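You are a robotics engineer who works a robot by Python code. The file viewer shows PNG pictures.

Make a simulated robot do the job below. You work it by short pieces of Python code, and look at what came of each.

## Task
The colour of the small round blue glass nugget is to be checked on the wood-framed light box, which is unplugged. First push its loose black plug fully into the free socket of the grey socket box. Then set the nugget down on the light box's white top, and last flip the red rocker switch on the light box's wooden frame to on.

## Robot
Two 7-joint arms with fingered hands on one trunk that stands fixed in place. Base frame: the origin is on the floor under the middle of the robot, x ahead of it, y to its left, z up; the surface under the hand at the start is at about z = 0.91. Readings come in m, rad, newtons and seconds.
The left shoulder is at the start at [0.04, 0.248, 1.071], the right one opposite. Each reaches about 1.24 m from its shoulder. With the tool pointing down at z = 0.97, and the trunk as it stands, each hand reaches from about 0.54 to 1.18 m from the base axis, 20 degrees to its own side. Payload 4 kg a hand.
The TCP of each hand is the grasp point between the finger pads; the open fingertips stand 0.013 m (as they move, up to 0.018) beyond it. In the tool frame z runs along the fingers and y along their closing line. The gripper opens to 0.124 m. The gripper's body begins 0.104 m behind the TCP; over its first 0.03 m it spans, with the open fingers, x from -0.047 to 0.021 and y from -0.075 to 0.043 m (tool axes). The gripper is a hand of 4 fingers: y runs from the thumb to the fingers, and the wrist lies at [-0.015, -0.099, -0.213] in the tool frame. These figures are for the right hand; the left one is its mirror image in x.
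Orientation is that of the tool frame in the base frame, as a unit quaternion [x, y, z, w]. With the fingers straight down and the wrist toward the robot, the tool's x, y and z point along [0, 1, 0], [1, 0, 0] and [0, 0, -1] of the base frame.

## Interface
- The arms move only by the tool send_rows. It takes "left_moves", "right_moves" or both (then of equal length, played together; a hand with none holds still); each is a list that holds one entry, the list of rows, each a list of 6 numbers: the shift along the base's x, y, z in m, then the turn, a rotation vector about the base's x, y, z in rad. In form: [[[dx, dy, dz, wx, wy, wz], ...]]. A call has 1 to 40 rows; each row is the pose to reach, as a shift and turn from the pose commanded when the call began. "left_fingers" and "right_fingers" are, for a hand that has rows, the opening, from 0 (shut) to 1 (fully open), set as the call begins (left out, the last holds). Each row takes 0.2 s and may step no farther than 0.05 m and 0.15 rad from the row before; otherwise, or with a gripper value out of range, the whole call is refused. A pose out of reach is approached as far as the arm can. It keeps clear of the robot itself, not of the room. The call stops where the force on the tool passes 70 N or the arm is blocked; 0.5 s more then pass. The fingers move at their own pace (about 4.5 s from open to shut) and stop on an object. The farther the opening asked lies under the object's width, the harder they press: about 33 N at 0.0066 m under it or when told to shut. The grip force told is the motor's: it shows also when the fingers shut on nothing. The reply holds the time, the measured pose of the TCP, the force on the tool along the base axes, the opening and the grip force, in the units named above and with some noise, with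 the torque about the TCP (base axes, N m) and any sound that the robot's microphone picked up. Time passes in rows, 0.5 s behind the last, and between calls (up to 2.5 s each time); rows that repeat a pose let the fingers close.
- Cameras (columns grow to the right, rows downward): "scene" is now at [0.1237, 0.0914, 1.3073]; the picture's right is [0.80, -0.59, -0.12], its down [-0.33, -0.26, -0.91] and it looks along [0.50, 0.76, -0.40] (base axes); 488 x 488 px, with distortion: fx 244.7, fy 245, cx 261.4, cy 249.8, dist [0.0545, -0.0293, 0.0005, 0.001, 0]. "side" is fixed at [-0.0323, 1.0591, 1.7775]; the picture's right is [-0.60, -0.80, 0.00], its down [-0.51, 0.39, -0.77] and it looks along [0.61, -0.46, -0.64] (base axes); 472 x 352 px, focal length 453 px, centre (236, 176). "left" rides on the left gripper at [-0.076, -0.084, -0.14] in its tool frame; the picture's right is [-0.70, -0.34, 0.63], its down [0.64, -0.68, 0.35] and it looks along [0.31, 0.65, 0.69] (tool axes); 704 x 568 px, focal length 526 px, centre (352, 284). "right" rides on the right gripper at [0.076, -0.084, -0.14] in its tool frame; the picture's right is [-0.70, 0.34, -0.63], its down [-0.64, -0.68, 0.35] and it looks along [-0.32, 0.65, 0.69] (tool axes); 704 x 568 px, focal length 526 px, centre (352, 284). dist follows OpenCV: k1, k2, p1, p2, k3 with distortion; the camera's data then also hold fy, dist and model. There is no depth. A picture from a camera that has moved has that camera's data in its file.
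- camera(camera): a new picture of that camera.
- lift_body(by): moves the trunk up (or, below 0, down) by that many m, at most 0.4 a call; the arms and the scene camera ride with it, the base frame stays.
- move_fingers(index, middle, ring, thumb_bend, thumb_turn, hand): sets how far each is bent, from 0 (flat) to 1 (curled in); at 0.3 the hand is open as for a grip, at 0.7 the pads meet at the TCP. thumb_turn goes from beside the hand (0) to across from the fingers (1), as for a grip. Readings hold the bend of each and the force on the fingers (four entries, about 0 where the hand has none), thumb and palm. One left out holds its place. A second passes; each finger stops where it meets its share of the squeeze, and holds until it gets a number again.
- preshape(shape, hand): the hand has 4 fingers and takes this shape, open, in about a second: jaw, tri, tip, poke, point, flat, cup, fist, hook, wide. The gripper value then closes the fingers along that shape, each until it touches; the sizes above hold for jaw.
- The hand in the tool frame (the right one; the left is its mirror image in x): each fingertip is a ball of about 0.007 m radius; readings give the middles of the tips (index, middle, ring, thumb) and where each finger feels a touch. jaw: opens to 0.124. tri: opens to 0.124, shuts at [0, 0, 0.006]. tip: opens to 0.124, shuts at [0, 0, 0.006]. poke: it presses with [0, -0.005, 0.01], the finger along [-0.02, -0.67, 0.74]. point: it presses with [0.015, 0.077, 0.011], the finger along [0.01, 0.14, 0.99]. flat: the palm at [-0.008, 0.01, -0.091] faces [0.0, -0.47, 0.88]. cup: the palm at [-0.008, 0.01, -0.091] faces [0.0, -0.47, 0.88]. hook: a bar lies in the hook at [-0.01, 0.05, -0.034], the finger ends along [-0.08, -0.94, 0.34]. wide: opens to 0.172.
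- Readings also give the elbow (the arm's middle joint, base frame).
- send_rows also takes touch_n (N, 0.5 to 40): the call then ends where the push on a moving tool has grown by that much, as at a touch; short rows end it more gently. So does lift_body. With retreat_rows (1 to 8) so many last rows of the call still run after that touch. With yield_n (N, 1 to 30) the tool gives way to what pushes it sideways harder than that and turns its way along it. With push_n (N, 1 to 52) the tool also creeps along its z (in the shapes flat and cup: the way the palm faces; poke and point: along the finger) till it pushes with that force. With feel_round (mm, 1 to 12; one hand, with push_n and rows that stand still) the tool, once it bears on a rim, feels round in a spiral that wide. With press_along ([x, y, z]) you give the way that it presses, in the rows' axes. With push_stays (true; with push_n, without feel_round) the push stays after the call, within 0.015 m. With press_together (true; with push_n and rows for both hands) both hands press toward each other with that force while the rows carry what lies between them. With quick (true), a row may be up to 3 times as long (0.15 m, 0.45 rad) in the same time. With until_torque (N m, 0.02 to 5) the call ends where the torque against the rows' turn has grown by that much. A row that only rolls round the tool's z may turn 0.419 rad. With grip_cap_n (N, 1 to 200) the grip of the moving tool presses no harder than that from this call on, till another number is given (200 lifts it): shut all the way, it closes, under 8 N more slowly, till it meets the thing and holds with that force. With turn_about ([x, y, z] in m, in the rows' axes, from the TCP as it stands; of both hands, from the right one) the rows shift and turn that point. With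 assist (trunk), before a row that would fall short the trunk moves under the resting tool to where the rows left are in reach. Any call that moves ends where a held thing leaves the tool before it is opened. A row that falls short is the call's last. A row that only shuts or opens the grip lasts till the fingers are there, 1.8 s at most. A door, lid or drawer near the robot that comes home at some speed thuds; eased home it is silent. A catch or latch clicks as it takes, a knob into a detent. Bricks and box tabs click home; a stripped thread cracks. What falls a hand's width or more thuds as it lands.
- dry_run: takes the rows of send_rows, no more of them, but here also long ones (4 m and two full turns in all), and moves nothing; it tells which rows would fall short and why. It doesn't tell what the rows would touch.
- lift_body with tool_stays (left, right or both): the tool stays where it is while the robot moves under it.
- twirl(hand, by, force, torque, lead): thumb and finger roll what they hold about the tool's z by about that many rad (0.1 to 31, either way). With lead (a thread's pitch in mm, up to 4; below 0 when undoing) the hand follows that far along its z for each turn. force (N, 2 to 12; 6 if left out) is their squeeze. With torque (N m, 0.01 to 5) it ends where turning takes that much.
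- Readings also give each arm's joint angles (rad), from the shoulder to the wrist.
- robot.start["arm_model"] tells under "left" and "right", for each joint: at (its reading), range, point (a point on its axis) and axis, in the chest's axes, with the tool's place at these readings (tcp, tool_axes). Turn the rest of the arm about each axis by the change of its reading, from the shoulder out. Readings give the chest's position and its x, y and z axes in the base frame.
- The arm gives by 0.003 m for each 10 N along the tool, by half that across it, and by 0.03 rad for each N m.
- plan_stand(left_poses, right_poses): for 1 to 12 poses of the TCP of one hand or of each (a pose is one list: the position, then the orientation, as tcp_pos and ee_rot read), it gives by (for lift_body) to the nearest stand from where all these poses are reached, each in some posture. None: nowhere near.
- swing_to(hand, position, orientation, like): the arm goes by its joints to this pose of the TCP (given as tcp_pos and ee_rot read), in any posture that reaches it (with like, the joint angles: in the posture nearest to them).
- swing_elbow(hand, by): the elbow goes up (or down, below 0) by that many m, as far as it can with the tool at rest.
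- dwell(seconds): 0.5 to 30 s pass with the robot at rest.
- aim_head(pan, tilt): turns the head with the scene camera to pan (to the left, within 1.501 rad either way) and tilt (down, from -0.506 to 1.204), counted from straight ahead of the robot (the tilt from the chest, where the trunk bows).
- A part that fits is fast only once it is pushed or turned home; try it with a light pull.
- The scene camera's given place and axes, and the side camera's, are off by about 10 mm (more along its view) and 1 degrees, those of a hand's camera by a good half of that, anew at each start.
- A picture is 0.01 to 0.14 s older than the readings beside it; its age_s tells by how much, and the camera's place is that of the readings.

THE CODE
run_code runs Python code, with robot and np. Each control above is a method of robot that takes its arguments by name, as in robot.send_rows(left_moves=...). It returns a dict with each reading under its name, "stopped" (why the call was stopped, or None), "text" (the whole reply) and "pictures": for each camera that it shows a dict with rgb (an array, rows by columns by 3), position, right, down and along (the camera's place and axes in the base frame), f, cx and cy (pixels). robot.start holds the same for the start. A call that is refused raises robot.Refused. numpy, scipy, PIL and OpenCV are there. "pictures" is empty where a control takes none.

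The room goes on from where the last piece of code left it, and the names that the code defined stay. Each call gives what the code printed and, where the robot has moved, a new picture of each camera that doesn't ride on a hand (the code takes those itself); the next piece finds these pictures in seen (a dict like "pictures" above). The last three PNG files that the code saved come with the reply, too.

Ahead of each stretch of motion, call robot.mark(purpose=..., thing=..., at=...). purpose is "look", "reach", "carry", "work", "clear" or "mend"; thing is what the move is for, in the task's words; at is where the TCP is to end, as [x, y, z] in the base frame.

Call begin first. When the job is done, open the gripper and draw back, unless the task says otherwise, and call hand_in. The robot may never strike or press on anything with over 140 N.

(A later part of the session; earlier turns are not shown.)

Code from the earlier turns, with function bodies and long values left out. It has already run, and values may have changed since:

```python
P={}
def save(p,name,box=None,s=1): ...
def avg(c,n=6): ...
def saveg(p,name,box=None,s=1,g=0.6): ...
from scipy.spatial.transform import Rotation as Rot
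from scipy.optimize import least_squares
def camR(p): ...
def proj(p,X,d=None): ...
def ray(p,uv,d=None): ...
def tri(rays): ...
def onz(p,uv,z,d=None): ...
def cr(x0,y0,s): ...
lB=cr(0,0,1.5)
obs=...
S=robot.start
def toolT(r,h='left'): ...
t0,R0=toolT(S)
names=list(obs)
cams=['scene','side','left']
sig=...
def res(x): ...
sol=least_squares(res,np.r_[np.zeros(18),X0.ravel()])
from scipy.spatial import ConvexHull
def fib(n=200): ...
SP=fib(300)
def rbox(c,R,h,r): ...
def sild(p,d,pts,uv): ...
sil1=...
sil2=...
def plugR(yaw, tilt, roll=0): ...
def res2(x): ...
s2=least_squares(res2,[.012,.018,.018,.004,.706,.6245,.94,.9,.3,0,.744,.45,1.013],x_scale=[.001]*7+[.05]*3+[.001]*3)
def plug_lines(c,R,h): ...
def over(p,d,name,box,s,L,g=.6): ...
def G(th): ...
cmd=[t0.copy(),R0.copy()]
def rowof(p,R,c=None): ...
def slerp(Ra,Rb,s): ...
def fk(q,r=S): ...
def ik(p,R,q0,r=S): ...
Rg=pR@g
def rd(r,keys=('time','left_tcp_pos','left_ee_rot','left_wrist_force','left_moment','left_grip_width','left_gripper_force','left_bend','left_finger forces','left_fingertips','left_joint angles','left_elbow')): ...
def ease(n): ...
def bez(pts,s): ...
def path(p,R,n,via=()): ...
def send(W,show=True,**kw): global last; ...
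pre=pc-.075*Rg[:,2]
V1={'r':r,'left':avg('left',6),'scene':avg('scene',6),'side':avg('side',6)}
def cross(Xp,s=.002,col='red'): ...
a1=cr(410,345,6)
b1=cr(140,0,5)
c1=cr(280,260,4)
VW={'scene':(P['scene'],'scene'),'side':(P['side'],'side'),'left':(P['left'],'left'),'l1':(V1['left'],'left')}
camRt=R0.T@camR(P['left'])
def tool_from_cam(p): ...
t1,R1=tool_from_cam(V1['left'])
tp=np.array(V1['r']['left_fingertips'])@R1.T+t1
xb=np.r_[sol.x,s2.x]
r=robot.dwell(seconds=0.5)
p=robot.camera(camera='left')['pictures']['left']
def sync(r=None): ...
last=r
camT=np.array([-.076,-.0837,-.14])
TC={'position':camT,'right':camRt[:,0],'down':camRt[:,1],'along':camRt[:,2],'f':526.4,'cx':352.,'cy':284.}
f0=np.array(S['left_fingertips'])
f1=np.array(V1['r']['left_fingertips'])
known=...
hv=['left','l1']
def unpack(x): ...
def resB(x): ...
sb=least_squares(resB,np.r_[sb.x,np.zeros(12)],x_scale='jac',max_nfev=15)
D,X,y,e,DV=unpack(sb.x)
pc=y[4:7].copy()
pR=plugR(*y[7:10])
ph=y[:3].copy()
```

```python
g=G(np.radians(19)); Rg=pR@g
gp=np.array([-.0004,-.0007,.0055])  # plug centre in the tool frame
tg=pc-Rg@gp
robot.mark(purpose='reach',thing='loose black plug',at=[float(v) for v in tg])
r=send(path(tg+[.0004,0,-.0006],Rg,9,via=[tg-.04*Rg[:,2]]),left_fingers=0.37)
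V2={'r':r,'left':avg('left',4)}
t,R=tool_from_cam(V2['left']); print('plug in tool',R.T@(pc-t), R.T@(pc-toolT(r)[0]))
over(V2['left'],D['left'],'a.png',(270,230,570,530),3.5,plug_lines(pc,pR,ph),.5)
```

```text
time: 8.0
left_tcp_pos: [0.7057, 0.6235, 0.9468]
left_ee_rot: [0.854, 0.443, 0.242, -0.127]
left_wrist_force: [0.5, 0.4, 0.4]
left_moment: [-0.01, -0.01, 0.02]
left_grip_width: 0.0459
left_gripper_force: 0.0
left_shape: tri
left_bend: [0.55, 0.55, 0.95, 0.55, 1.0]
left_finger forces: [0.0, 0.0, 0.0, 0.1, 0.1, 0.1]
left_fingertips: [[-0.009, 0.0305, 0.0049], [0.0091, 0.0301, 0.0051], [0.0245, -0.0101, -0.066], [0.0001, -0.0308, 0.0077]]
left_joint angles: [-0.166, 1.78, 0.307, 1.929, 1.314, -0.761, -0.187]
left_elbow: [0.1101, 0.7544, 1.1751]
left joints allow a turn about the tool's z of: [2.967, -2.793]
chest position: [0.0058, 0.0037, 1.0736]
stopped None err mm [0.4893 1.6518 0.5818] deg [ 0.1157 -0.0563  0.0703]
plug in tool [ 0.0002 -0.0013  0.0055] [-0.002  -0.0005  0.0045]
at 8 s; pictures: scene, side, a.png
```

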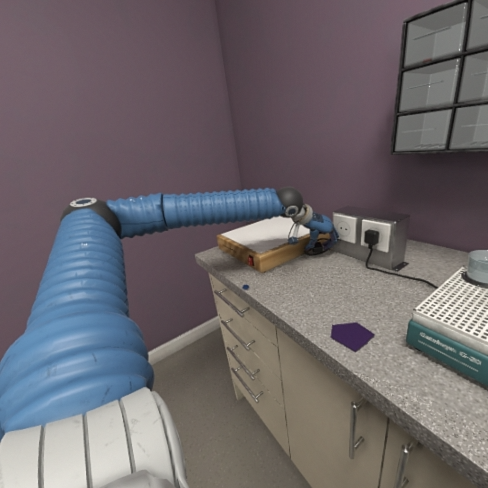

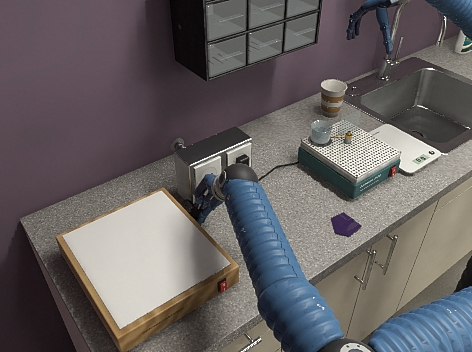

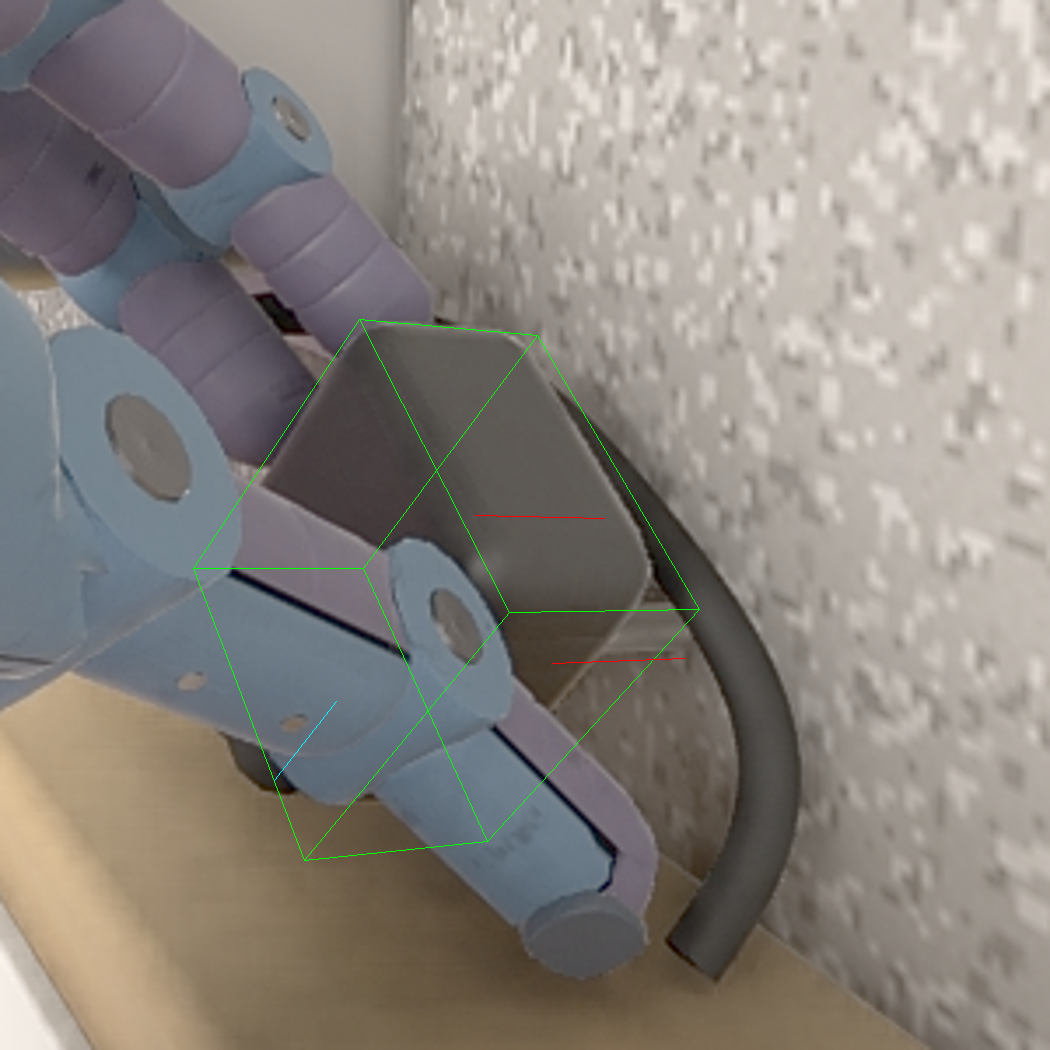

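```python
r=send([(cmd[0],cmd[1])]*2,left_fingers=0.0)
V3={'r':r,'left':avg('left',4)}
over(V3['left'],D['left'],'a.png',(270,230,570,530),3.5,plug_lines(pc,pR,ph),.5)
```

```text
time: 9.7
left_tcp_pos: [0.7056, 0.6223, 0.9467]
left_ee_rot: [0.854, 0.443, 0.243, -0.126]
left_wrist_force: [0.4, 0.0, 1.8]
left_mean force: [-0.01, -0.12, 0.5]
left_moment: [0.0, -0.02, -0.02]
left_grip_width: 0.0361
left_gripper_force: 32.9
left_shape: tri
left_bend: [0.57, 0.57, 0.99, 0.59, 1.0]
left_finger forces: [18.6, 18.2, 0.0, 0.1, 37.5, 0.0]
left_fingertips: [[-0.0085, 0.0273, 0.005], [0.0083, 0.0272, 0.0056], [0.0234, -0.0091, -0.075], [0.0011, -0.023, 0.0077]]
left_touch: [[-0.0091, 0.0233, 0.005], [0.0084, 0.0229, 0.005], -, [-0.0012, -0.0122, -0.0072]]
left_joint angles: [-0.164, 1.78, 0.307, 1.929, 1.312, -0.761, -0.187]
left_elbow: [0.1101, 0.7544, 1.1751]
left joints allow a turn about the tool's z of: [2.967, -2.793]
chest position: [0.0057, 0.0034, 1.0736]
stopped None err mm [0.3893 0.4518 0.4818] deg [ 0.0685 -0.2049  0.0282]
at 10 s; pictures: scene, side, a.png
```

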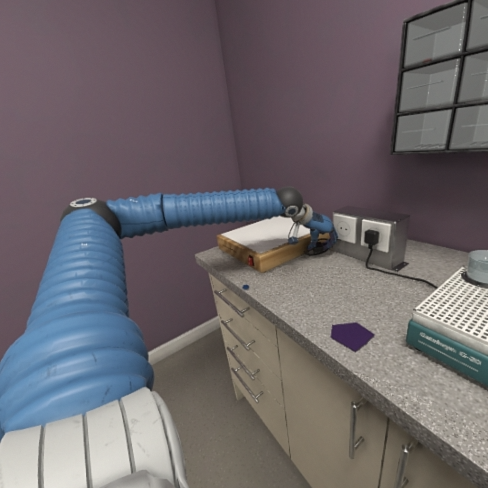

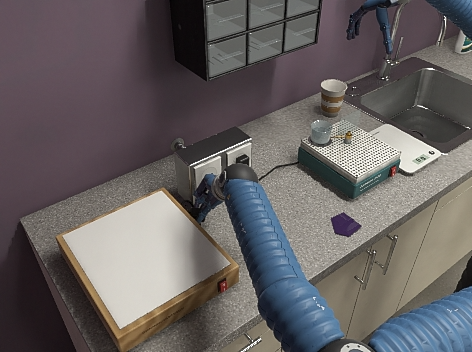

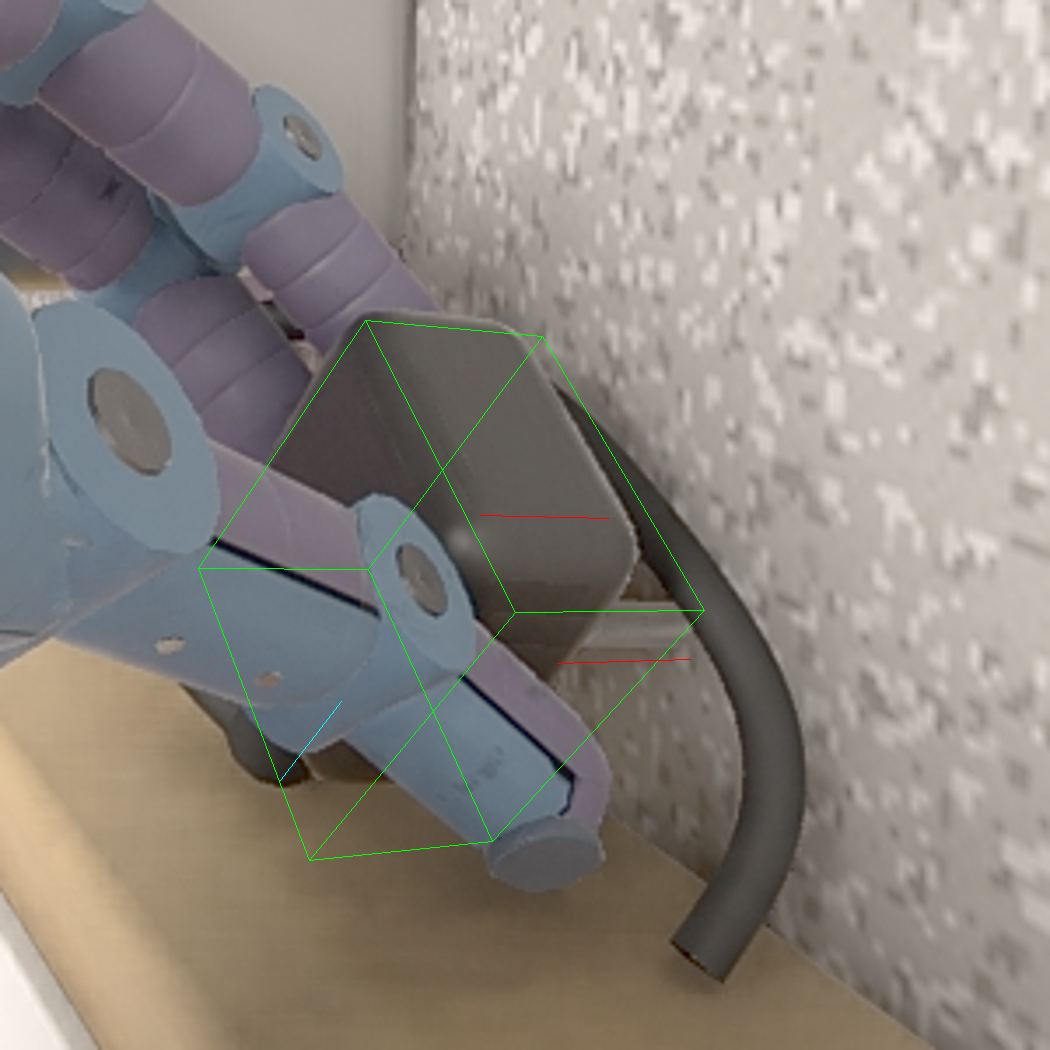

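```python
sock=(X['h1']+X['h2'])/2; sock[0]=.7562
gp=np.array([0,.002,.005])
Rs=g.copy()
tpre=sock+[-.0116-.019-.022,0,0]-Rs@gp
HP=np.array([[-.009,.027,.005,.008],[.009,.027,.005,.008],[-.009,.038,-.015,.01],[.009,.04,-.015,.01],[-.009,.046,-.043,.012],[.009,.052,-.043,.012],[0,-.023,.008,.009],[0,-.022,-.02,.011],[0,-.02,-.058,.015],[.026,.015,-.045,.013],[.03,.02,-.1,.025],[0,.025,-.105,.025],[-.076,-.084,-.14,.03],[.015,-.099,-.213,.05]])
BOX={'table':([.385,-2,.8],[1.0,1.0,.912]),'light':([.486,.654,.912],[.823,.951,.981]),'sock':([.756,.40,.912],[.84,.603,1.065])}
def boxd(Pw,b): lo,hi=map(np.array,b); return np.linalg.norm(np.maximum(0,np.maximum(lo-Pw,Pw-hi)),axis=1)
def clear(p,R,HP=HP):
    Pw=HP[:,:3]@R.T+p; return {k:round(1000*float((boxd(Pw,b)-HP[:,3]).min())) for k,b in BOX.items()}
def forearm(q,r=None):
    pts=fk(q,r or last)[0]; Pw=np.r_[np.linspace(pts[3],pts[4],8),np.linspace(pts[4],pts[5],20)]
    return {k:round(1000*float(boxd(Pw,b).min())) for k,b in BOX.items()}
n=24; ss=ease(n); p0,Rc=cmd
def sm(u): u=np.clip(u,0,1); return u
Wc=[(bez([p0,p0+[-.012,-.015,.075],np.array([.672,.575,1.02]),tpre],s),slerp(Rc,Rs,(np.sqrt(s*s+.2**2)-.2)/(np.sqrt(1+.2**2)-.2))) for s in ss]
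q=np.array(last['left_joint angles']); Rp=Rc
for p,R in Wc:
    q,c=ik(p,R,q,last); rel=p+R@gp+R@g.T@[0,0,-.034]
    print(p.round(3),round(Rot.from_matrix(R@Rp.T).magnitude(),3),clear(p,R),'rel',rel.round(3),round(np.linalg.norm(rel-X['cord']),3),fk(q,last)[0][3].round(2),forearm(q)['table']); Rp=R
for k in range(10):
    q0=q.copy(); q0[1]+=.35; q,c=ik(p,R,q0,last); print(q.round(2),round(c,3),fk(q,last)[0][3].round(2),forearm(q))
```

```text
[0.705 0.621 0.949] 0.001 {'table': 20, 'light': 7, 'sock': 5} rel [0.727 0.649 0.952] 0.056 [0.11 0.75 1.18] 227
[0.704 0.62  0.954] 0.007 {'table': 25, 'light': 8, 'sock': 6} rel [0.726 0.649 0.957] 0.057 [0.11 0.75 1.18] 231
[0.703 0.619 0.959] 0.019 {'table': 30, 'light': 10, 'sock': 7} rel [0.725 0.647 0.962] 0.058 [0.11 0.75 1.17] 236
[0.702 0.617 0.965] 0.035 {'table': 36, 'light': 12, 'sock': 8} rel [0.723 0.646 0.967] 0.06 [0.11 0.76 1.17] 240
[0.7   0.615 0.972] 0.057 {'table': 42, 'light': 15, 'sock': 9} rel [0.72  0.645 0.973] 0.062 [0.1  0.76 1.16] 245
[0.698 0.613 0.979] 0.08 {'table': 47, 'light': 19, 'sock': 11} rel [0.717 0.643 0.979] 0.064 [0.1  0.76 1.14] 245
[0.697 0.61  0.985] 0.103 {'table': 53, 'light': 24, 'sock': 13} rel [0.713 0.642 0.984] 0.066 [0.09 0.76 1.13] 238
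[0.695 0.606 0.992] 0.124 {'table': 57, 'light': 29, 'sock': 16} rel [0.709 0.639 0.988] 0.068 [0.08 0.77 1.1 ] 230
[0.693 0.603 0.998] 0.141 {'table': 61, 'light': 36, 'sock': 20} rel [0.705 0.636 0.992] 0.069 [0.08 0.77 1.08] 219
[0.691 0.599 1.003] 0.154 {'table': 65, 'light': 44, 'sock': 25} rel [0.7   0.632 0.994] 0.07 [0.07 0.77 1.05] 206
[0.689 0.594 1.007] 0.164 {'table': 68, 'light': 52, 'sock': 30} rel [0.696 0.627 0.994] 0.072 [0.07 0.77 1.02] 193
[0.687 0.59  1.01 ] 0.171 {'table': 71, 'light': 55, 'sock': 33} rel [0.692 0.622 0.994] 0.073 [0.07 0.76 0.99] 178
[0.686 0.585 1.013] 0.173 {'table': 73, 'light': 57, 'sock': 36} rel [0.689 0.615 0.993] 0.074 [0.07 0.76 0.96] 162
[0.686 0.581 1.015] 0.173 {'table': 75, 'light': 59, 'sock': 37} rel [0.687 0.608 0.991] 0.076 [0.07 0.75 0.93] 143
[0.686 0.576 1.016] 0.17 {'table': 78, 'light': 60, 'sock': 39} rel [0.686 0.601 0.989] 0.079 [0.08 0.74 0.89] 124
[0.686 0.572 1.016] 0.163 {'table': 79, 'light': 60, 'sock': 40} rel [0.686 0.593 0.987] 0.083 [0.09 0.72 0.86] 105
[0.688 0.568 1.016] 0.155 {'table': 81, 'light': 60, 'sock': 41} rel [0.688 0.586 0.985] 0.088 [0.11 0.7  0.83] 87
[0.689 0.564 1.016] 0.143 {'table': 83, 'light': 59, 'sock': 42} rel [0.689 0.578 0.983] 0.092 [0.13 0.68 0.8 ] 70
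[0.691 0.561 1.016] 0.13 {'table': 85, 'light': 58, 'sock': 43} rel [0.692 0.572 0.982] 0.097 [0.14 0.67 0.78] 54
[0.693 0.558 1.015] 0.115 {'table': 86, 'light': 56, 'sock': 43} rel [0.694 0.566 0.98 ] 0.102 [0.16 0.65 0.76] 40
[0.695 0.555 1.015] 0.098 {'table': 86, 'light': 54, 'sock': 42} rel [0.697 0.562 0.979] 0.106 [0.17 0.63 0.74] 29
[0.696 0.553 1.014] 0.08 {'table': 82, 'light': 52, 'sock': 42} rel [0.7   0.558 0.979] 0.11 [0.18 0.62 0.73] 20
[0.698 0.552 1.014] 0.061 {'table': 80, 'light': 52, 'sock': 42} rel [0.702 0.555 0.978] 0.112 [0.19 0.61 0.72] 13
[0.699 0.551 1.014] 0.042 {'table': 79, 'light': 52, 'sock': 41} rel [0.704 0.553 0.978] 0.114 [0.2  0.6  0.72] 8
[ 0.45  0.87  0.06  2.26  0.02 -1.56  2.19] 0.0 [0.18 0.65 0.76] {'table': 27, 'light': 158, 'sock': 264}
[ 0.44  1.   -0.01  2.26  0.07 -1.55  2.33] 0.0 [0.16 0.69 0.81] {'table': 50, 'light': 151, 'sock': 264}
[ 0.46  1.13 -0.09  2.26  0.12 -1.54  2.46] 0.0 [0.14 0.72 0.87] {'table': 73, 'light': 147, 'sock': 264}
[ 0.49  1.23 -0.18  2.26  0.16 -1.53  2.57] 0.0 [0.14 0.74 0.91] {'table': 94, 'light': 148, 'sock': 264}
[ 0.54  1.3  -0.27  2.26  0.18 -1.51  2.64] 0.0 [0.13 0.75 0.95] {'table': 108, 'light': 149, 'sock': 264}
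[ 0.6   1.34 -0.35  2.26  0.2  -1.5   2.69] 0.001 [0.13 0.75 0.97] {'table': 118, 'light': 151, 'sock': 264}
[ 0.65  1.37 -0.41  2.26  0.21 -1.5   2.72] 0.001 [0.13 0.75 0.98] {'table': 124, 'light': 153, 'sock': 264}
[ 0.69  1.38 -0.47  2.26  0.21 -1.49  2.74] 0.001 [0.13 0.76 0.99] {'table': 128, 'light': 154, 'sock': 264}
[ 0.73  1.4  -0.51  2.26  0.22 -1.49  2.76] 0.001 [0.13 0.76 1.  ] {'table': 131, 'light': 155, 'sock': 264}
[ 0.77  1.41 -0.56  2.26  0.22 -1.49  2.77] 0.001 [0.13 0.76 1.  ] {'table': 133, 'light': 155, 'sock': 264}
at 10 s; pictures: none, as the robot has not moved
```

```python
import copy
qg=np.array(last['left_joint angles'])
for dz in [0,.1,.15,.2]:
    rr={'chest axes':last['chest axes'],'chest position':np.array(last['chest position'])+[0,0,dz]}
    q=qg.copy()
    for k in np.linspace(0,1,5): q,c=ik(*cmd,q,{'chest axes':last['chest axes'],'chest position':np.array(last['chest position'])+[0,0,dz*k]})
    for p,R in Wc: q,c=ik(p,R,q,rr)
    print('trunk',dz,q.round(2),fk(q,rr)[0][3].round(2),forearm(q,rr))
for i0 in [5,12]:
  q=qg.copy()
  for p,R in Wc[:i0+1]: q,c=ik(p,R,q,last)
  ql=q.copy()
  qf,c=ik(*Wc[-1],np.array([0.54,1.3,-0.27,2.26,0.18,-1.51,2.64]),last)
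  for s in np.linspace(0,1,9):
    q=ql+(qf-ql)*s; _,p,R=fk(q,last); rel=p+R@gp+R@g.T@[0,0,-.034]
    print(p.round(3),clear(p,R),round(np.linalg.norm(rel-X['cord']),3),forearm(q)['table'])
  q1=ql.copy()
  for k in range(6):
    q0=q1.copy(); q0[1]+=.35; q1,c=ik(*Wc[i0],q0,last); q=q1.copy()
    for p,R in Wc[i0:]: q,c=ik(p,R,q,last)
    print('elbow',fk(q1,last)[0][3].round(2),q.round(2),fk(q,last)[0][3].round(2),forearm(q)['table'])
print(robot.dry_run(left_moves=[[rowof(*w) for w in Wc]])['text'])
```

```text
trunk 0 [ 0.47  0.73  0.13  2.26 -0.04 -1.56  2.04] [0.2  0.6  0.72] {'table': 8, 'light': 167, 'sock': 264}
trunk 0.1 [ 0.33  0.45  0.24  2.23 -0.2  -1.35  1.87] [0.16 0.48 0.72] {'table': 17, 'light': 201, 'sock': 264}
trunk 0.15 [ 0.25  0.42  0.24  2.2  -0.24 -1.25  1.92] [0.13 0.47 0.76] {'table': 37, 'light': 205, 'sock': 264}
trunk 0.2 [ 0.13  0.72  0.05  2.17 -0.26 -1.25  2.33] [0.07 0.59 0.88] {'table': 88, 'light': 190, 'sock': 264}
[0.698 0.613 0.979] {'table': 47, 'light': 19, 'sock': 11} 0.064 245
[0.68  0.617 0.959] {'table': 27, 'light': 21, 'sock': 23} 0.028 225
[0.67  0.616 0.945] {'table': 11, 'light': 12, 'sock': 37} 0.006 205
[0.667 0.611 0.936] {'table': 1, 'light': 6, 'sock': 44} 0.019 186
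[0.671 0.602 0.934] {'table': -2, 'light': 7, 'sock': 48} 0.032 167
[0.679 0.591 0.94 ] {'table': 5, 'light': 7, 'sock': 45} 0.044 150
[0.689 0.579 0.956] {'table': 23, 'light': 15, 'sock': 40} 0.059 135
[0.697 0.566 0.98 ] {'table': 51, 'light': 30, 'sock': 38} 0.082 121
[0.699 0.551 1.014] {'table': 79, 'light': 52, 'sock': 41} 0.114 108
elbow [0.09 0.76 1.16] [ 0.48  0.66  0.16  2.26 -0.07 -1.55  1.96] [0.21 0.57 0.7 ] 2
elbow [0.09 0.75 1.19] [ 0.5   0.58  0.19  2.26 -0.1  -1.55  1.87] [0.22 0.54 0.68] 0
elbow [0.1  0.74 1.24] [ 0.79  1.41 -0.58  2.26  0.22 -1.49  2.78] [0.13 0.76 1.01] 134
elbow [0.1  0.71 1.3 ] [ 0.78  1.41 -0.57  2.26  0.22 -1.49  2.77] [0.13 0.76 1.01] 134
elbow [0.11 0.68 1.35] [ 0.76  1.41 -0.55  2.26  0.22 -1.49  2.77] [0.13 0.76 1.  ] 133
elbow [0.13 0.65 1.39] [ 0.75  1.4  -0.54  2.26  0.22 -1.49  2.77] [0.13 0.76 1.  ] 132
[0.686 0.585 1.013] {'table': 73, 'light': 57, 'sock': 36} 0.074 162
[0.689 0.578 1.003] {'table': 65, 'light': 55, 'sock': 34} 0.07 153
[0.692 0.571 0.997] {'table': 59, 'light': 53, 'sock': 32} 0.071 145
[0.695 0.565 0.993] {'table': 57, 'light': 51, 'sock': 30} 0.076 138
[0.698 0.561 0.991] {'table': 58, 'light': 50, 'sock': 30} 0.083 131
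[0.7   0.557 0.993] {'table': 61, 'light': 49, 'sock': 30} 0.091 124
[0.701 0.554 0.997] {'table': 68, 'light': 48, 'sock': 32} 0.098 118
[0.701 0.552 1.004] {'table': 77, 'light': 49, 'sock': 36} 0.106 113
[0.699 0.551 1.014] {'table': 79, 'light': 52, 'sock': 41} 0.114 108
elbow [0.06 0.76 0.98] [ 0.46  0.81  0.09  2.26 -0.01 -1.56  2.12] [0.18 0.63 0.74] 18
elbow [0.06 0.76 0.99] [ 0.45  0.89  0.05  2.26  0.02 -1.56  2.2 ] [0.17 0.65 0.77] 30
elbow [0.06 0.76 1.  ] [ 0.44  0.96  0.02  2.26  0.05 -1.56  2.28] [0.16 0.67 0.8 ] 42
elbow [0.05 0.77 1.01] [ 0.45  1.04 -0.03  2.26  0.08 -1.55  2.37] [0.15 0.7  0.83] 57
elbow [0.05 0.77 1.01] [ 0.46  1.14 -0.1   2.26  0.12 -1.54  2.47] [0.14 0.72 0.87] 75
elbow [0.05 0.77 1.02] [ 0.47  1.16 -0.12  2.26  0.13 -1.54  2.5 ] [0.14 0.72 0.88] 81
every row is in reach
left fingertips at the last pose, as now bent (base frame): [[0.707, 0.578, 1.021], [0.701, 0.578, 1.005], [0.62, 0.542, 1.016], [0.706, 0.528, 1.01]]
at 10 s; pictures: scene, side
```

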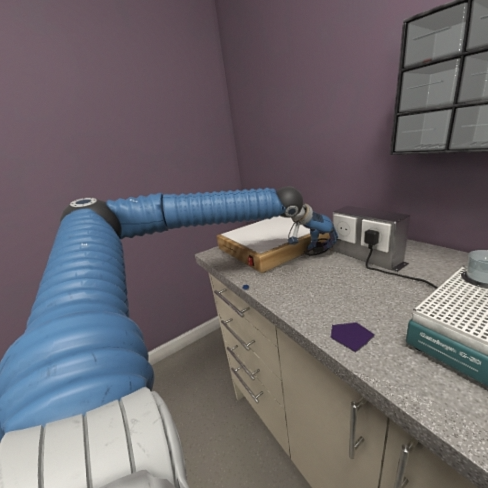

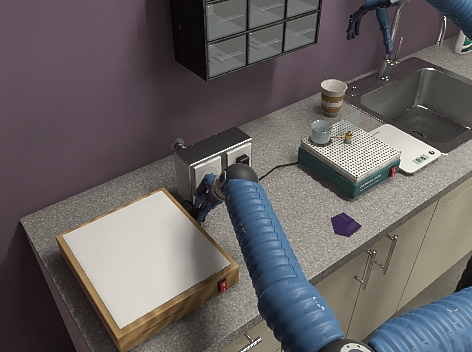

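```python
def carry(s): return (bez([p0,p0+[-.012,-.015,.075],np.array([.672,.575,1.03]),tpre],s),slerp(Rc,Rs,(np.sqrt(s*s+.2**2)-.2)/(np.sqrt(1+.2**2)-.2)))
W=[carry(.6*s) for s in ease(18)]
print(max(Rot.from_matrix(b[1]@a[1].T).magnitude() for a,b in zip(W[:-1],W[1:])))
robot.mark(purpose='carry',thing='loose black plug',at=[float(v) for v in tpre])
r=send(W)
V4={'r':r,'left':avg('left',6),'scene':avg('scene',4)}
saveg(V4['left'],'a.png',None,1.6,.6)
saveg(V4['scene'],'b.png',(240,170,400,290),7,.6)
```

```text
0.12692278700213902
time: 13.6
left_tcp_pos: [0.6861, 0.5826, 1.0206]
left_ee_rot: [0.507, 0.794, 0.142, 0.304]
left_wrist_force: [0.6, 0.9, -3.2]
left_moment: [-0.01, 0.07, 0.0]
left_grip_width: 0.0352
left_gripper_force: 32.6
left_shape: tri
left_bend: [0.56, 0.57, 1.0, 0.59, 1.0]
left_finger forces: [18.1, 16.1, 0.1, 0.0, 35.8, 0.0]
left_fingertips: [[-0.0085, 0.0277, 0.0063], [0.0105, 0.0267, 0.0057], [0.0248, -0.006, -0.0791], [0.0015, -0.0217, 0.0083]]
left_touch: [[-0.0076, 0.0237, 0.0044], [0.0094, 0.0234, 0.0051], -, [-0.0014, -0.0117, -0.0069]]
left_joint angles: [0.068, 1.335, 0.375, 2.154, 0.651, -0.986, 1.208]
left_elbow: [0.0654, 0.7551, 0.9586]
left joints allow a turn about the tool's z of: [3.84, -1.92]
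chest position: [0.0051, 0.0026, 1.074]
stopped None err mm [0.0614 0.6253 2.041 ] deg [-0.1097  0.0688 -0.0234]
at 14 s; pictures: scene, side, a.png, b.png
```

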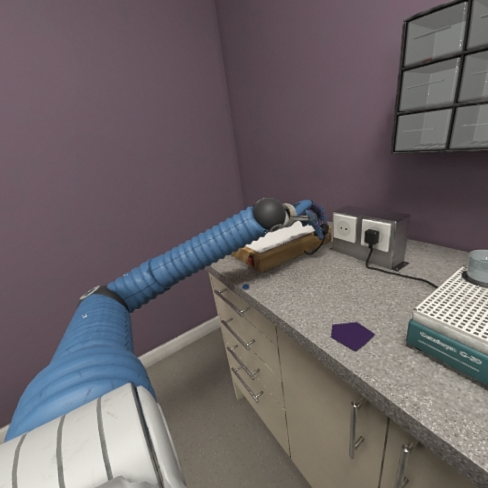

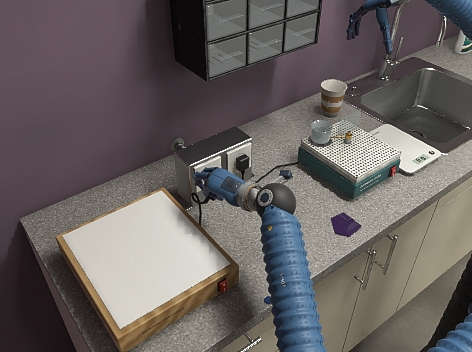

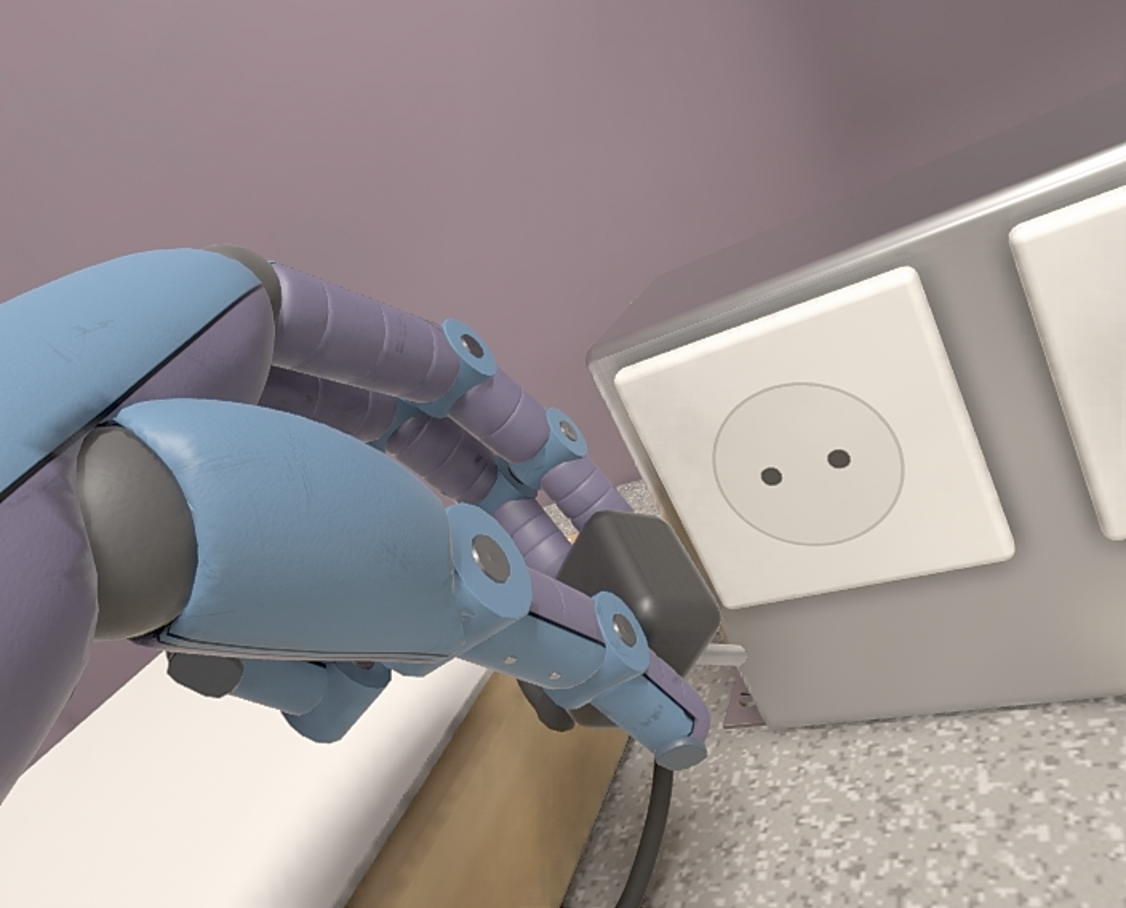

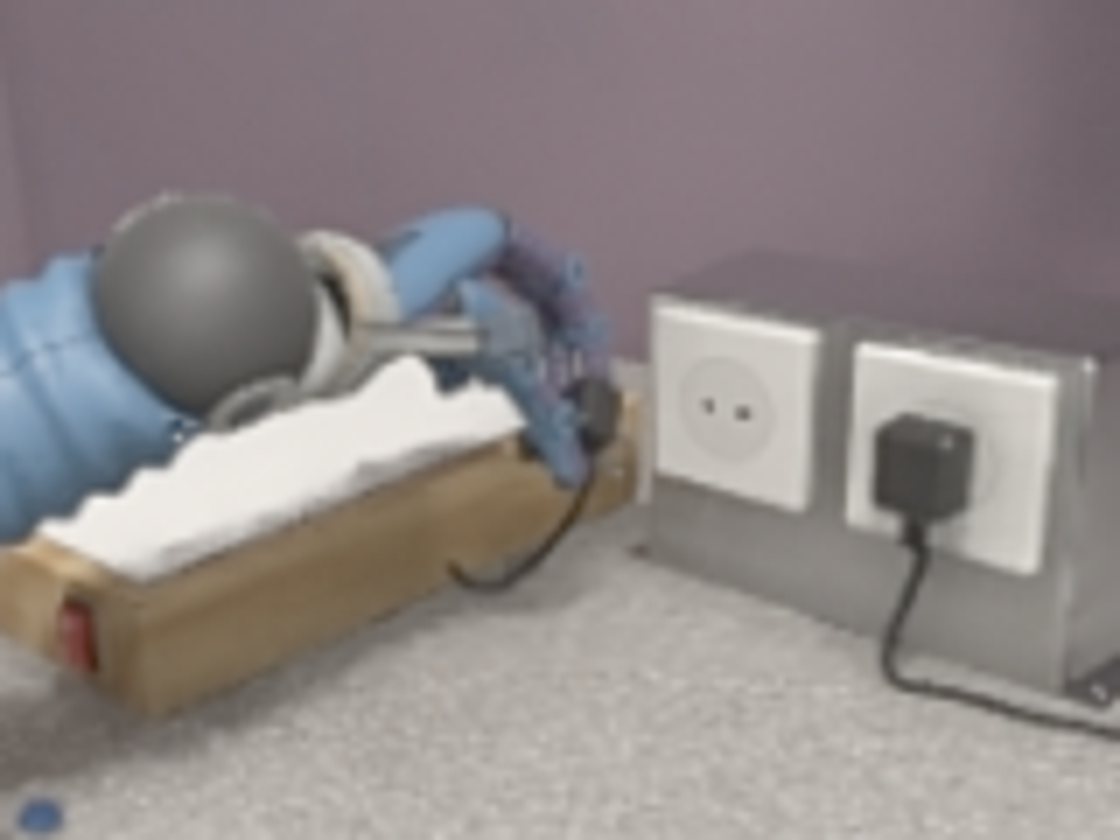

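```python
V4['side']=avg('side',10); V4['scene']=avg('scene',10)
saveg(V4['side'],'a.png',(178,160,240,235),15,.5)
saveg(V4['scene'],'b.png',(295,195,345,262),16,.5)
saveg(V4['left'],'c.png',(300,270,500,500),5,.5)
```

```text
at 14 s; pictures: a.png, b.png, c.png
```

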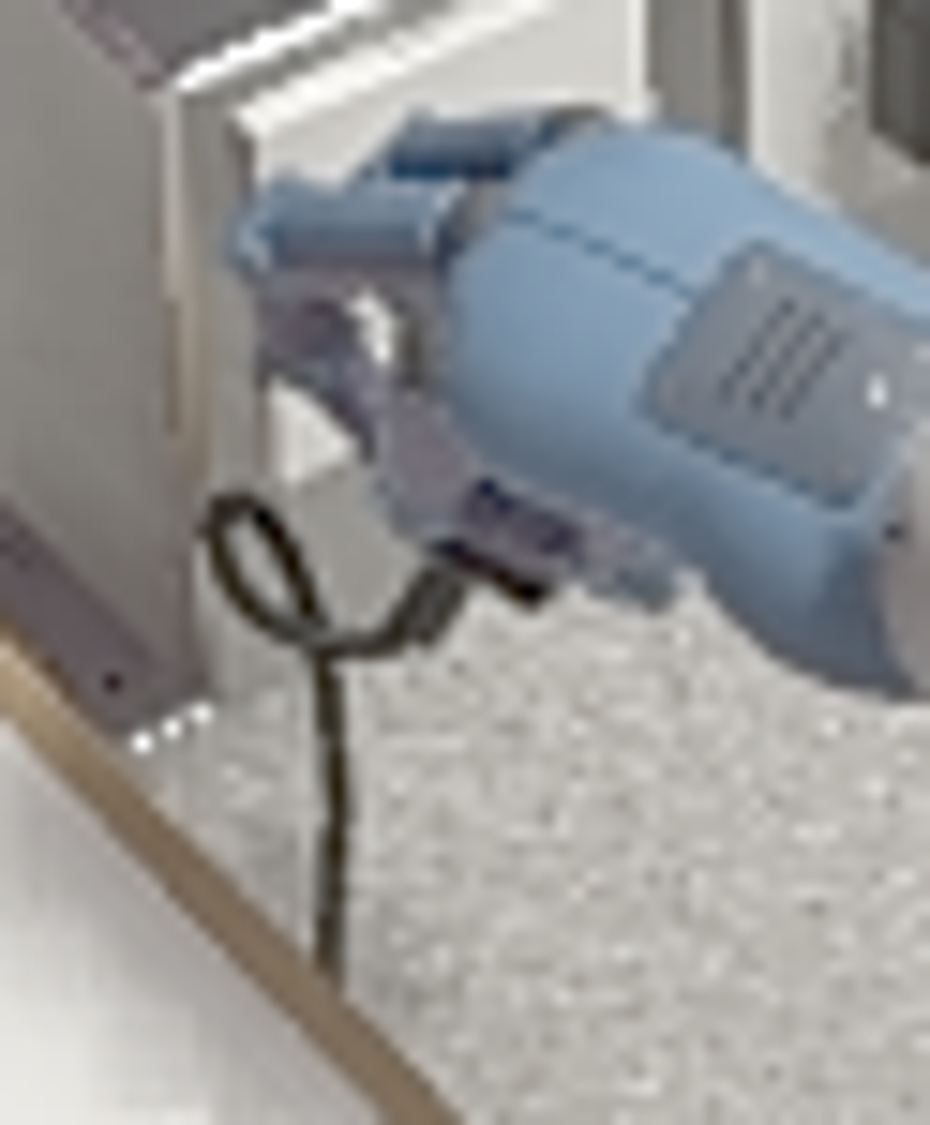

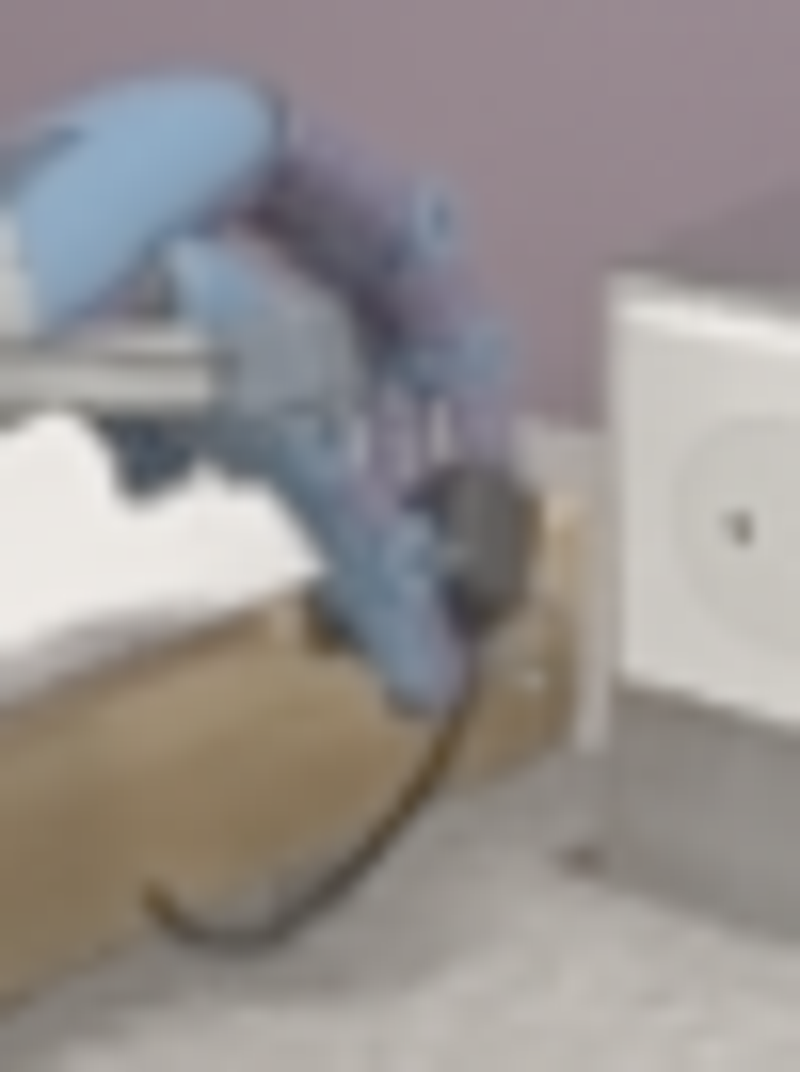

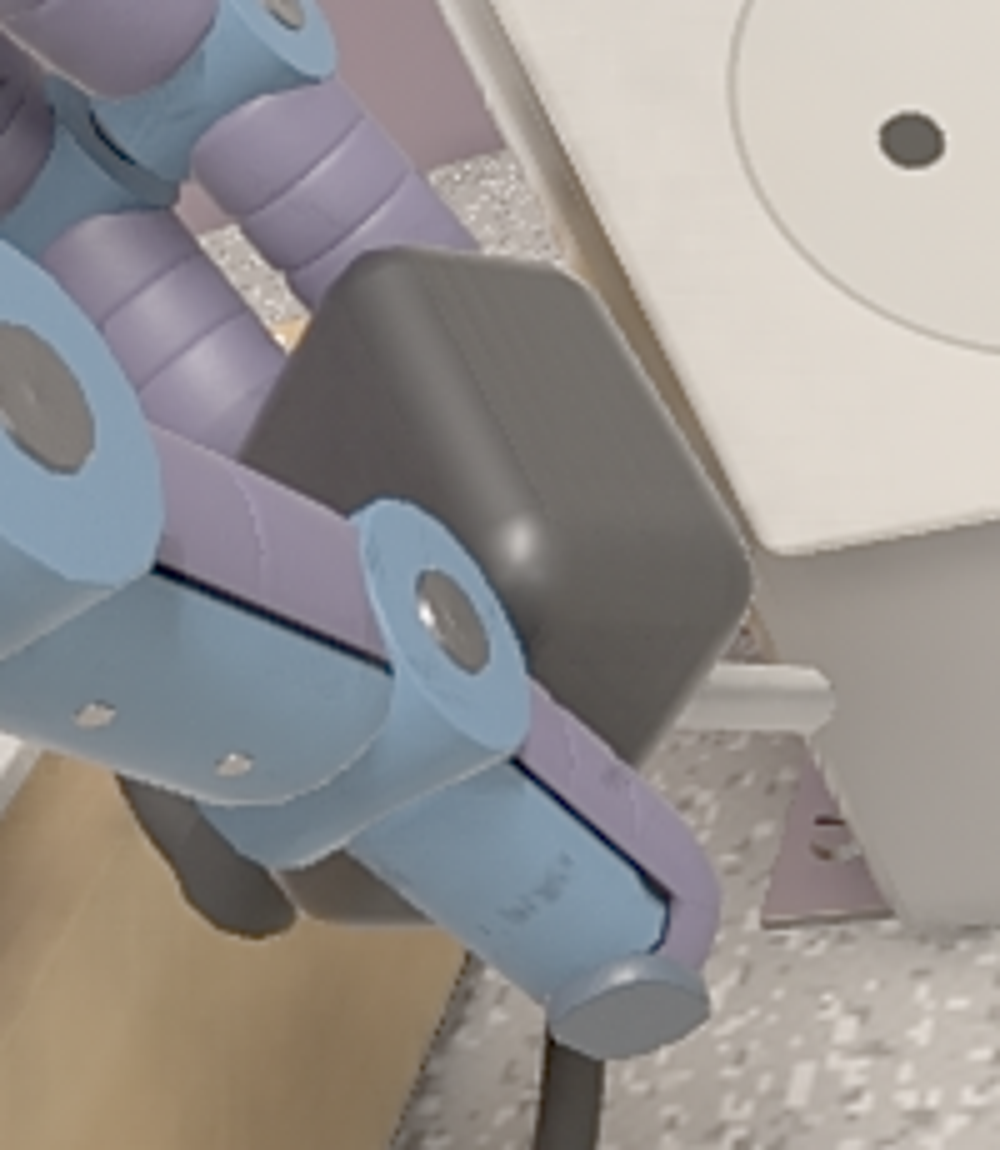

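```python
from scipy import ndimage as ndi
def blob(p,uv,rad=10):
    gI=np.asarray(p['rgb']).mean(2); x0,y0=int(uv[0])-rad,int(uv[1])-rad
    w=gI[y0:y0+2*rad+1,x0:x0+2*rad+1]; bg=np.median(w); lo=np.percentile(w,3)
    m=np.clip((bg-w)/(bg-lo),0,1); m[m<.25]=0; yy,xx=np.mgrid[:w.shape[0],:w.shape[1]]
    return (x0+.5+(m*xx).sum()/m.sum(),y0+.5+(m*yy).sum()/m.sum())
def snap(p,uvs,ctr_pts,d,camp=None):
    gI=np.asarray(p['rgb']).astype(float); H=ConvexHull(proj(camp or p,ctr_pts,d)); out=[]
    for uv in uvs:
        n=H.equations[np.argmax(H.equations[:,:2]@uv+H.equations[:,2]),:2]; tt=np.array([-n[1],n[0]]); s=np.arange(-2,2.01,.05)
        pr=sum(np.stack([ndi.map_coordinates(gI[...,k],[uv[1]+s*n[1]+o*tt[1]-.5,uv[0]+s*n[0]+o*tt[0]-.5],order=3) for k in range(3)],1) for o in(-.7,.7))
        gr=np.linalg.norm(np.gradient(pr,axis=0),axis=1); out.append(np.array(uv)+n*s[np.argmax(gr)])
    return np.array(out)
c4=cr(300,270,5); f4=cr(0,0,1.6)
VW['l4']=(V4['left'],'left'); hv=['left','l1','l4']
for n,uv in [('h1',f4(771,476)),('h2',f4(839,459))]:
    obs[n]['l4']=blob(V4['left'],uv,13); print(n,obs[n]['l4'],proj(V4['left'],X[n],D['left']))
    obs[n]['left']=blob(P['left'],obs[n]['left'],5)
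sb=least_squares(resB,np.r_[sb.x,np.zeros(6)],x_scale='jac',max_nfev=12)
D,X,y,e,DV=unpack(sb.x); print(sb.cost,D['left'],e,X['h1'],X['h2'],X['p1bl'],X['p2br'],y)
ph=y[:3].copy(); prad=y[3]
silh=[c4(*q) for q in [(245,447),(270,390),(300,335),(335,278),(362,252),(395,245),(450,250),(520,257),(560,268),(590,293),(630,358),(680,440),(730,520),(750,570),(743,612),(710,668),(680,715),(648,762),(305,917),(340,924),(410,927)]]
pinsil=[c4(*q) for q in [(730,664),(790,667),(825,680),(836,703),(822,728),(770,733),(700,730)]]
def pinpts(c,R,s=-1,Lp=.019,rp=.0024): return np.r_[SP*rp+[ph[0]-.005,s*.0095,0],SP*rp+[ph[0]+Lp-rp,s*.0095,0]]@R.T+c
def inhand(x): return x[:3],Rot.from_rotvec(x[3:6]).as_matrix()@g.T
def resH(x,sl,ps,ft):
    c,R=inhand(x); r=list(sild(TC,D['left'],rbox(c,R,ph,prad),sl)/.4)+list(sild(TC,D['left'],pinpts(c,R,-1,x[6],x[7]),ps)/.5)
    for i in(0,1): r.append(((R.T@(ft[i]-c))[1]-ph[1]-.0065)/.0012)
    r+=[(x[6]-.019)/.001,(x[7]-.0024)/.0004]+list((x[:3]-gp)/.003)
    return np.array(r)
ft=(np.array(V4['r']['left_fingertips'])+np.array(V3['r']['left_fingertips']))/2
xh=np.r_[gp,0,0,0,.019,.0024]
for it in range(2):
    sh=least_squares(resH,xh,args=(silh,pinsil,ft),x_scale='jac'); xh=sh.x; print(sh.cost,xh[:3],np.degrees(xh[3:6]),xh[6:])
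    silh=snap(V4['left'],silh,rbox(*inhand(xh),ph,prad),D['left'],TC)
sd=np.sqrt(np.diag(np.linalg.inv(sh.jac.T@sh.jac))); print(sd[:3],np.degrees(sd[3:6]),sh.fun.round(1))
TC['rgb']=V4['left']['rgb']; over(TC,D['left'],'a.png',(300,270,500,500),5,plug_lines(*inhand(xh),ph),.5)
```

```text
h1 (np.float64(482.41470487748995), np.float64(298.1791803688172)) [473.984  296.5387]
h2 (np.float64(524.5639933451206), np.float64(287.15599168530025)) [516.2674 285.4458]
68.91036397221697 [-0.0021  0.0049 -0.0067  0.0105 -0.002   0.0057] [[-0.0003  0.0002 -0.0004 -0.     -0.0001  0.0003]
 [ 0.0002 -0.0006  0.0002  0.0005  0.0002 -0.0001]
 [-0.001  -0.0002  0.0003  0.0001 -0.0005 -0.    ]] [0.7578 0.5616 1.01  ] [0.758  0.5428 1.01  ] [0.7581 0.5928 0.97  ] [0.7596 0.4076 0.9698] [0.0116 0.0175 0.0197 0.0059 0.7076 0.6239 0.9406 0.9536 0.2181 0.0023 0.7463 0.4486 1.0106]
14.553755966345152 [0.0001 0.0042 0.0065] [ 5.7728 -2.0003 -2.6753] [0.0187 0.0024]
20.68578302198069 [0.0002 0.0045 0.007 ] [ 5.2917 -0.6861 -3.254 ] [0.0192 0.0024]
[0.0001 0.0002 0.0002] [0.4254 0.4694 0.4079] [ 0.3  1.1  1.4  0.   0.8 -0.7 -2.5 -0.5 -0.2 -1.4  2.1  1.5  0.9 -1.9 -1.7  1.3  1.6  1.1 -0.3 -1.2 -1.7 -0.1 -0.  -0.5  0.4  0.   0.2  0.1 -1.5
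 -1.1  0.2  0.   0.1  0.8  0.7]
at 14 s; pictures: a.png
```

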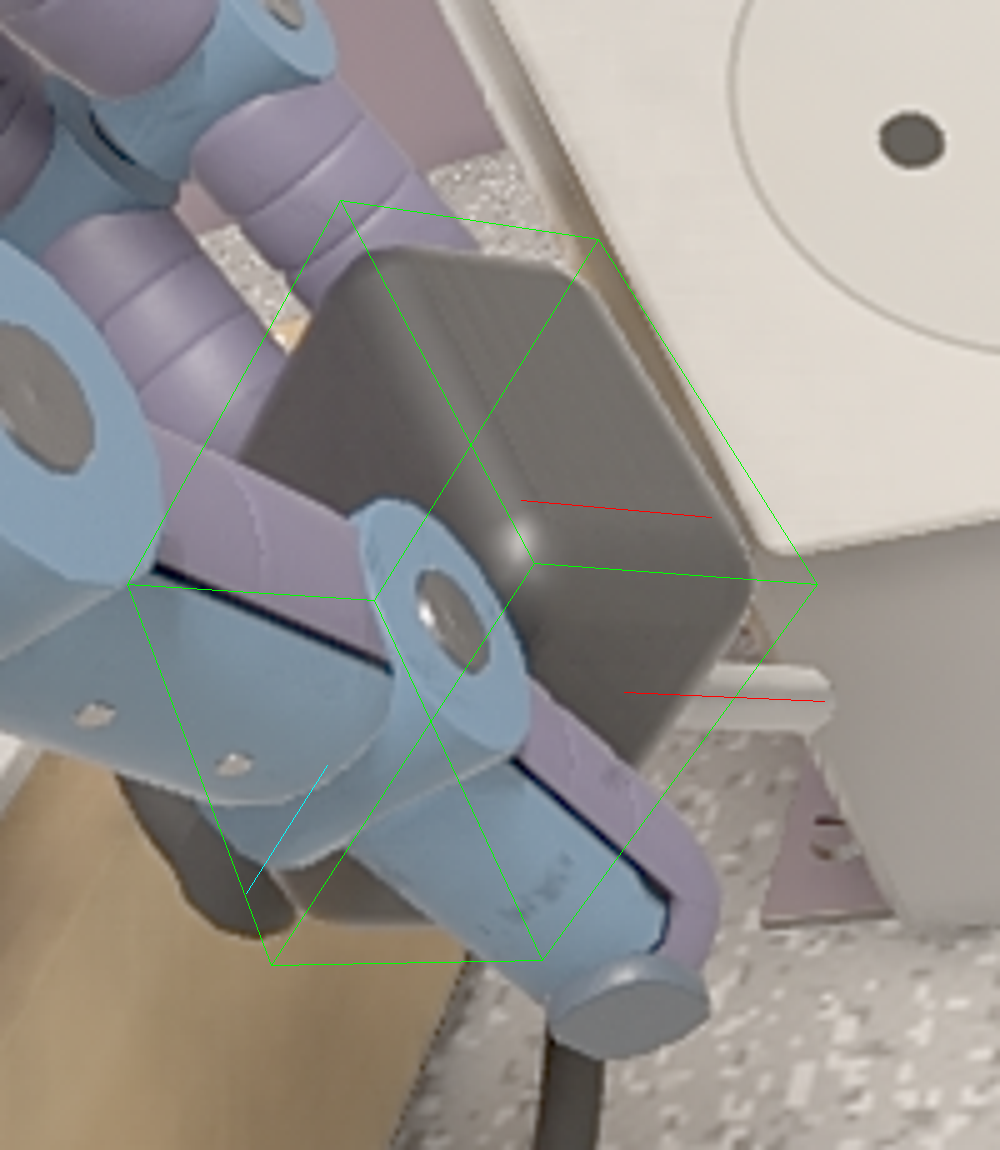

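```python
xh[3:6]=np.radians([5.4,-1.2,-3.0]); hc,hR=inhand(xh)
sock=(X['h1']+X['h2'])/2
RS=Rot.from_euler('z',.3,degrees=True).as_matrix()
Rs=RS@hR.T
tpre=sock+RS@[-.0116-.019-.02,0,0]-Rs@hc
ql=np.array(last['left_joint angles']); off=cmd[0]-fk(ql,last)[1]; print(off)
for q0 in ([0.49,1.23,-0.18,2.26,0.16,-1.53,2.57],[0.6,1.34,-0.35,2.26,0.2,-1.5,2.69]):
    qf,c=ik(tpre-off,Rs,np.array(q0),last); print(qf,c,fk(qf,last)[0][3])
    for s in np.linspace(0,1,7):
        q=ql+(qf-ql)*s; pts,p,R=fk(q,last); p=p+off; rel=p+R@hc+R@hR@[0,0,-.034]
        Pw=np.r_[np.linspace(pts[3],pts[4],8),np.linspace(pts[4],pts[5],20)]
        print(p.round(3),clear(p,R),round(np.linalg.norm(rel-X['cord']),3),forearm(q)['table'],np.linalg.norm(Pw-X['nug'],axis=1).min().round(3))
    q,c=ik(tpre-off+[.04,0,0],Rs,qf,last); print('inserted',q,forearm(q))
print(tpre,Rot.from_matrix(Rs).as_quat())
```

```text
[ 0.0045  0.0039 -0.008 ]
[ 0.6032  1.1739 -0.2795  2.2639  0.0552 -1.6606  2.4887] 0.0003026052920483368 [0.1647 0.7227 0.897 ]
[0.686 0.582 1.019] {'table': 79, 'light': 61, 'sock': 37} 0.078 166 0.174
[0.689 0.58  1.003] {'table': 65, 'light': 50, 'sock': 35} 0.068 149 0.157
[0.693 0.576 0.994] {'table': 58, 'light': 44, 'sock': 33} 0.067 132 0.142
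[0.698 0.571 0.99 ] {'table': 56, 'light': 41, 'sock': 31} 0.073 117 0.129
[0.701 0.564 0.992] {'table': 60, 'light': 44, 'sock': 32} 0.084 103 0.118
[0.703 0.556 0.999] {'table': 70, 'light': 49, 'sock': 35} 0.098 91 0.11
[0.701 0.547 1.012] {'table': 79, 'light': 61, 'sock': 37} 0.115 80 0.104
inserted [ 0.698   1.0976 -0.3438  2.1766  0.0161 -1.6367  2.4338] {'table': 50, 'light': 128, 'sock': 216}
[ 0.6942  1.2608 -0.417   2.2639  0.1016 -1.6528  2.5877] 0.00031567885420325 [0.1588 0.7377 0.9402]
[0.686 0.582 1.019] {'table': 79, 'light': 61, 'sock': 37} 0.078 166 0.174
[0.691 0.575 1.003] {'table': 66, 'light': 54, 'sock': 33} 0.071 151 0.16
[0.696 0.569 0.994] {'table': 58, 'light': 49, 'sock': 30} 0.074 138 0.147
[0.7   0.563 0.99 ] {'table': 56, 'light': 47, 'sock': 29} 0.081 126 0.137
[0.704 0.557 0.992] {'table': 61, 'light': 49, 'sock': 29} 0.091 116 0.129
[0.704 0.552 1.   ] {'table': 71, 'light': 52, 'sock': 33} 0.103 108 0.123
[0.701 0.547 1.012] {'table': 79, 'light': 61, 'sock': 37} 0.115 101 0.119
inserted [ 0.7744  1.1731 -0.4633  2.1766  0.0606 -1.6333  2.5219] {'table': 72, 'light': 125, 'sock': 216}
[0.7012 0.5468 1.0122] [-0.0082  0.8189  0.055   0.5712]
at 14 s; pictures: none, as the robot has not moved
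```

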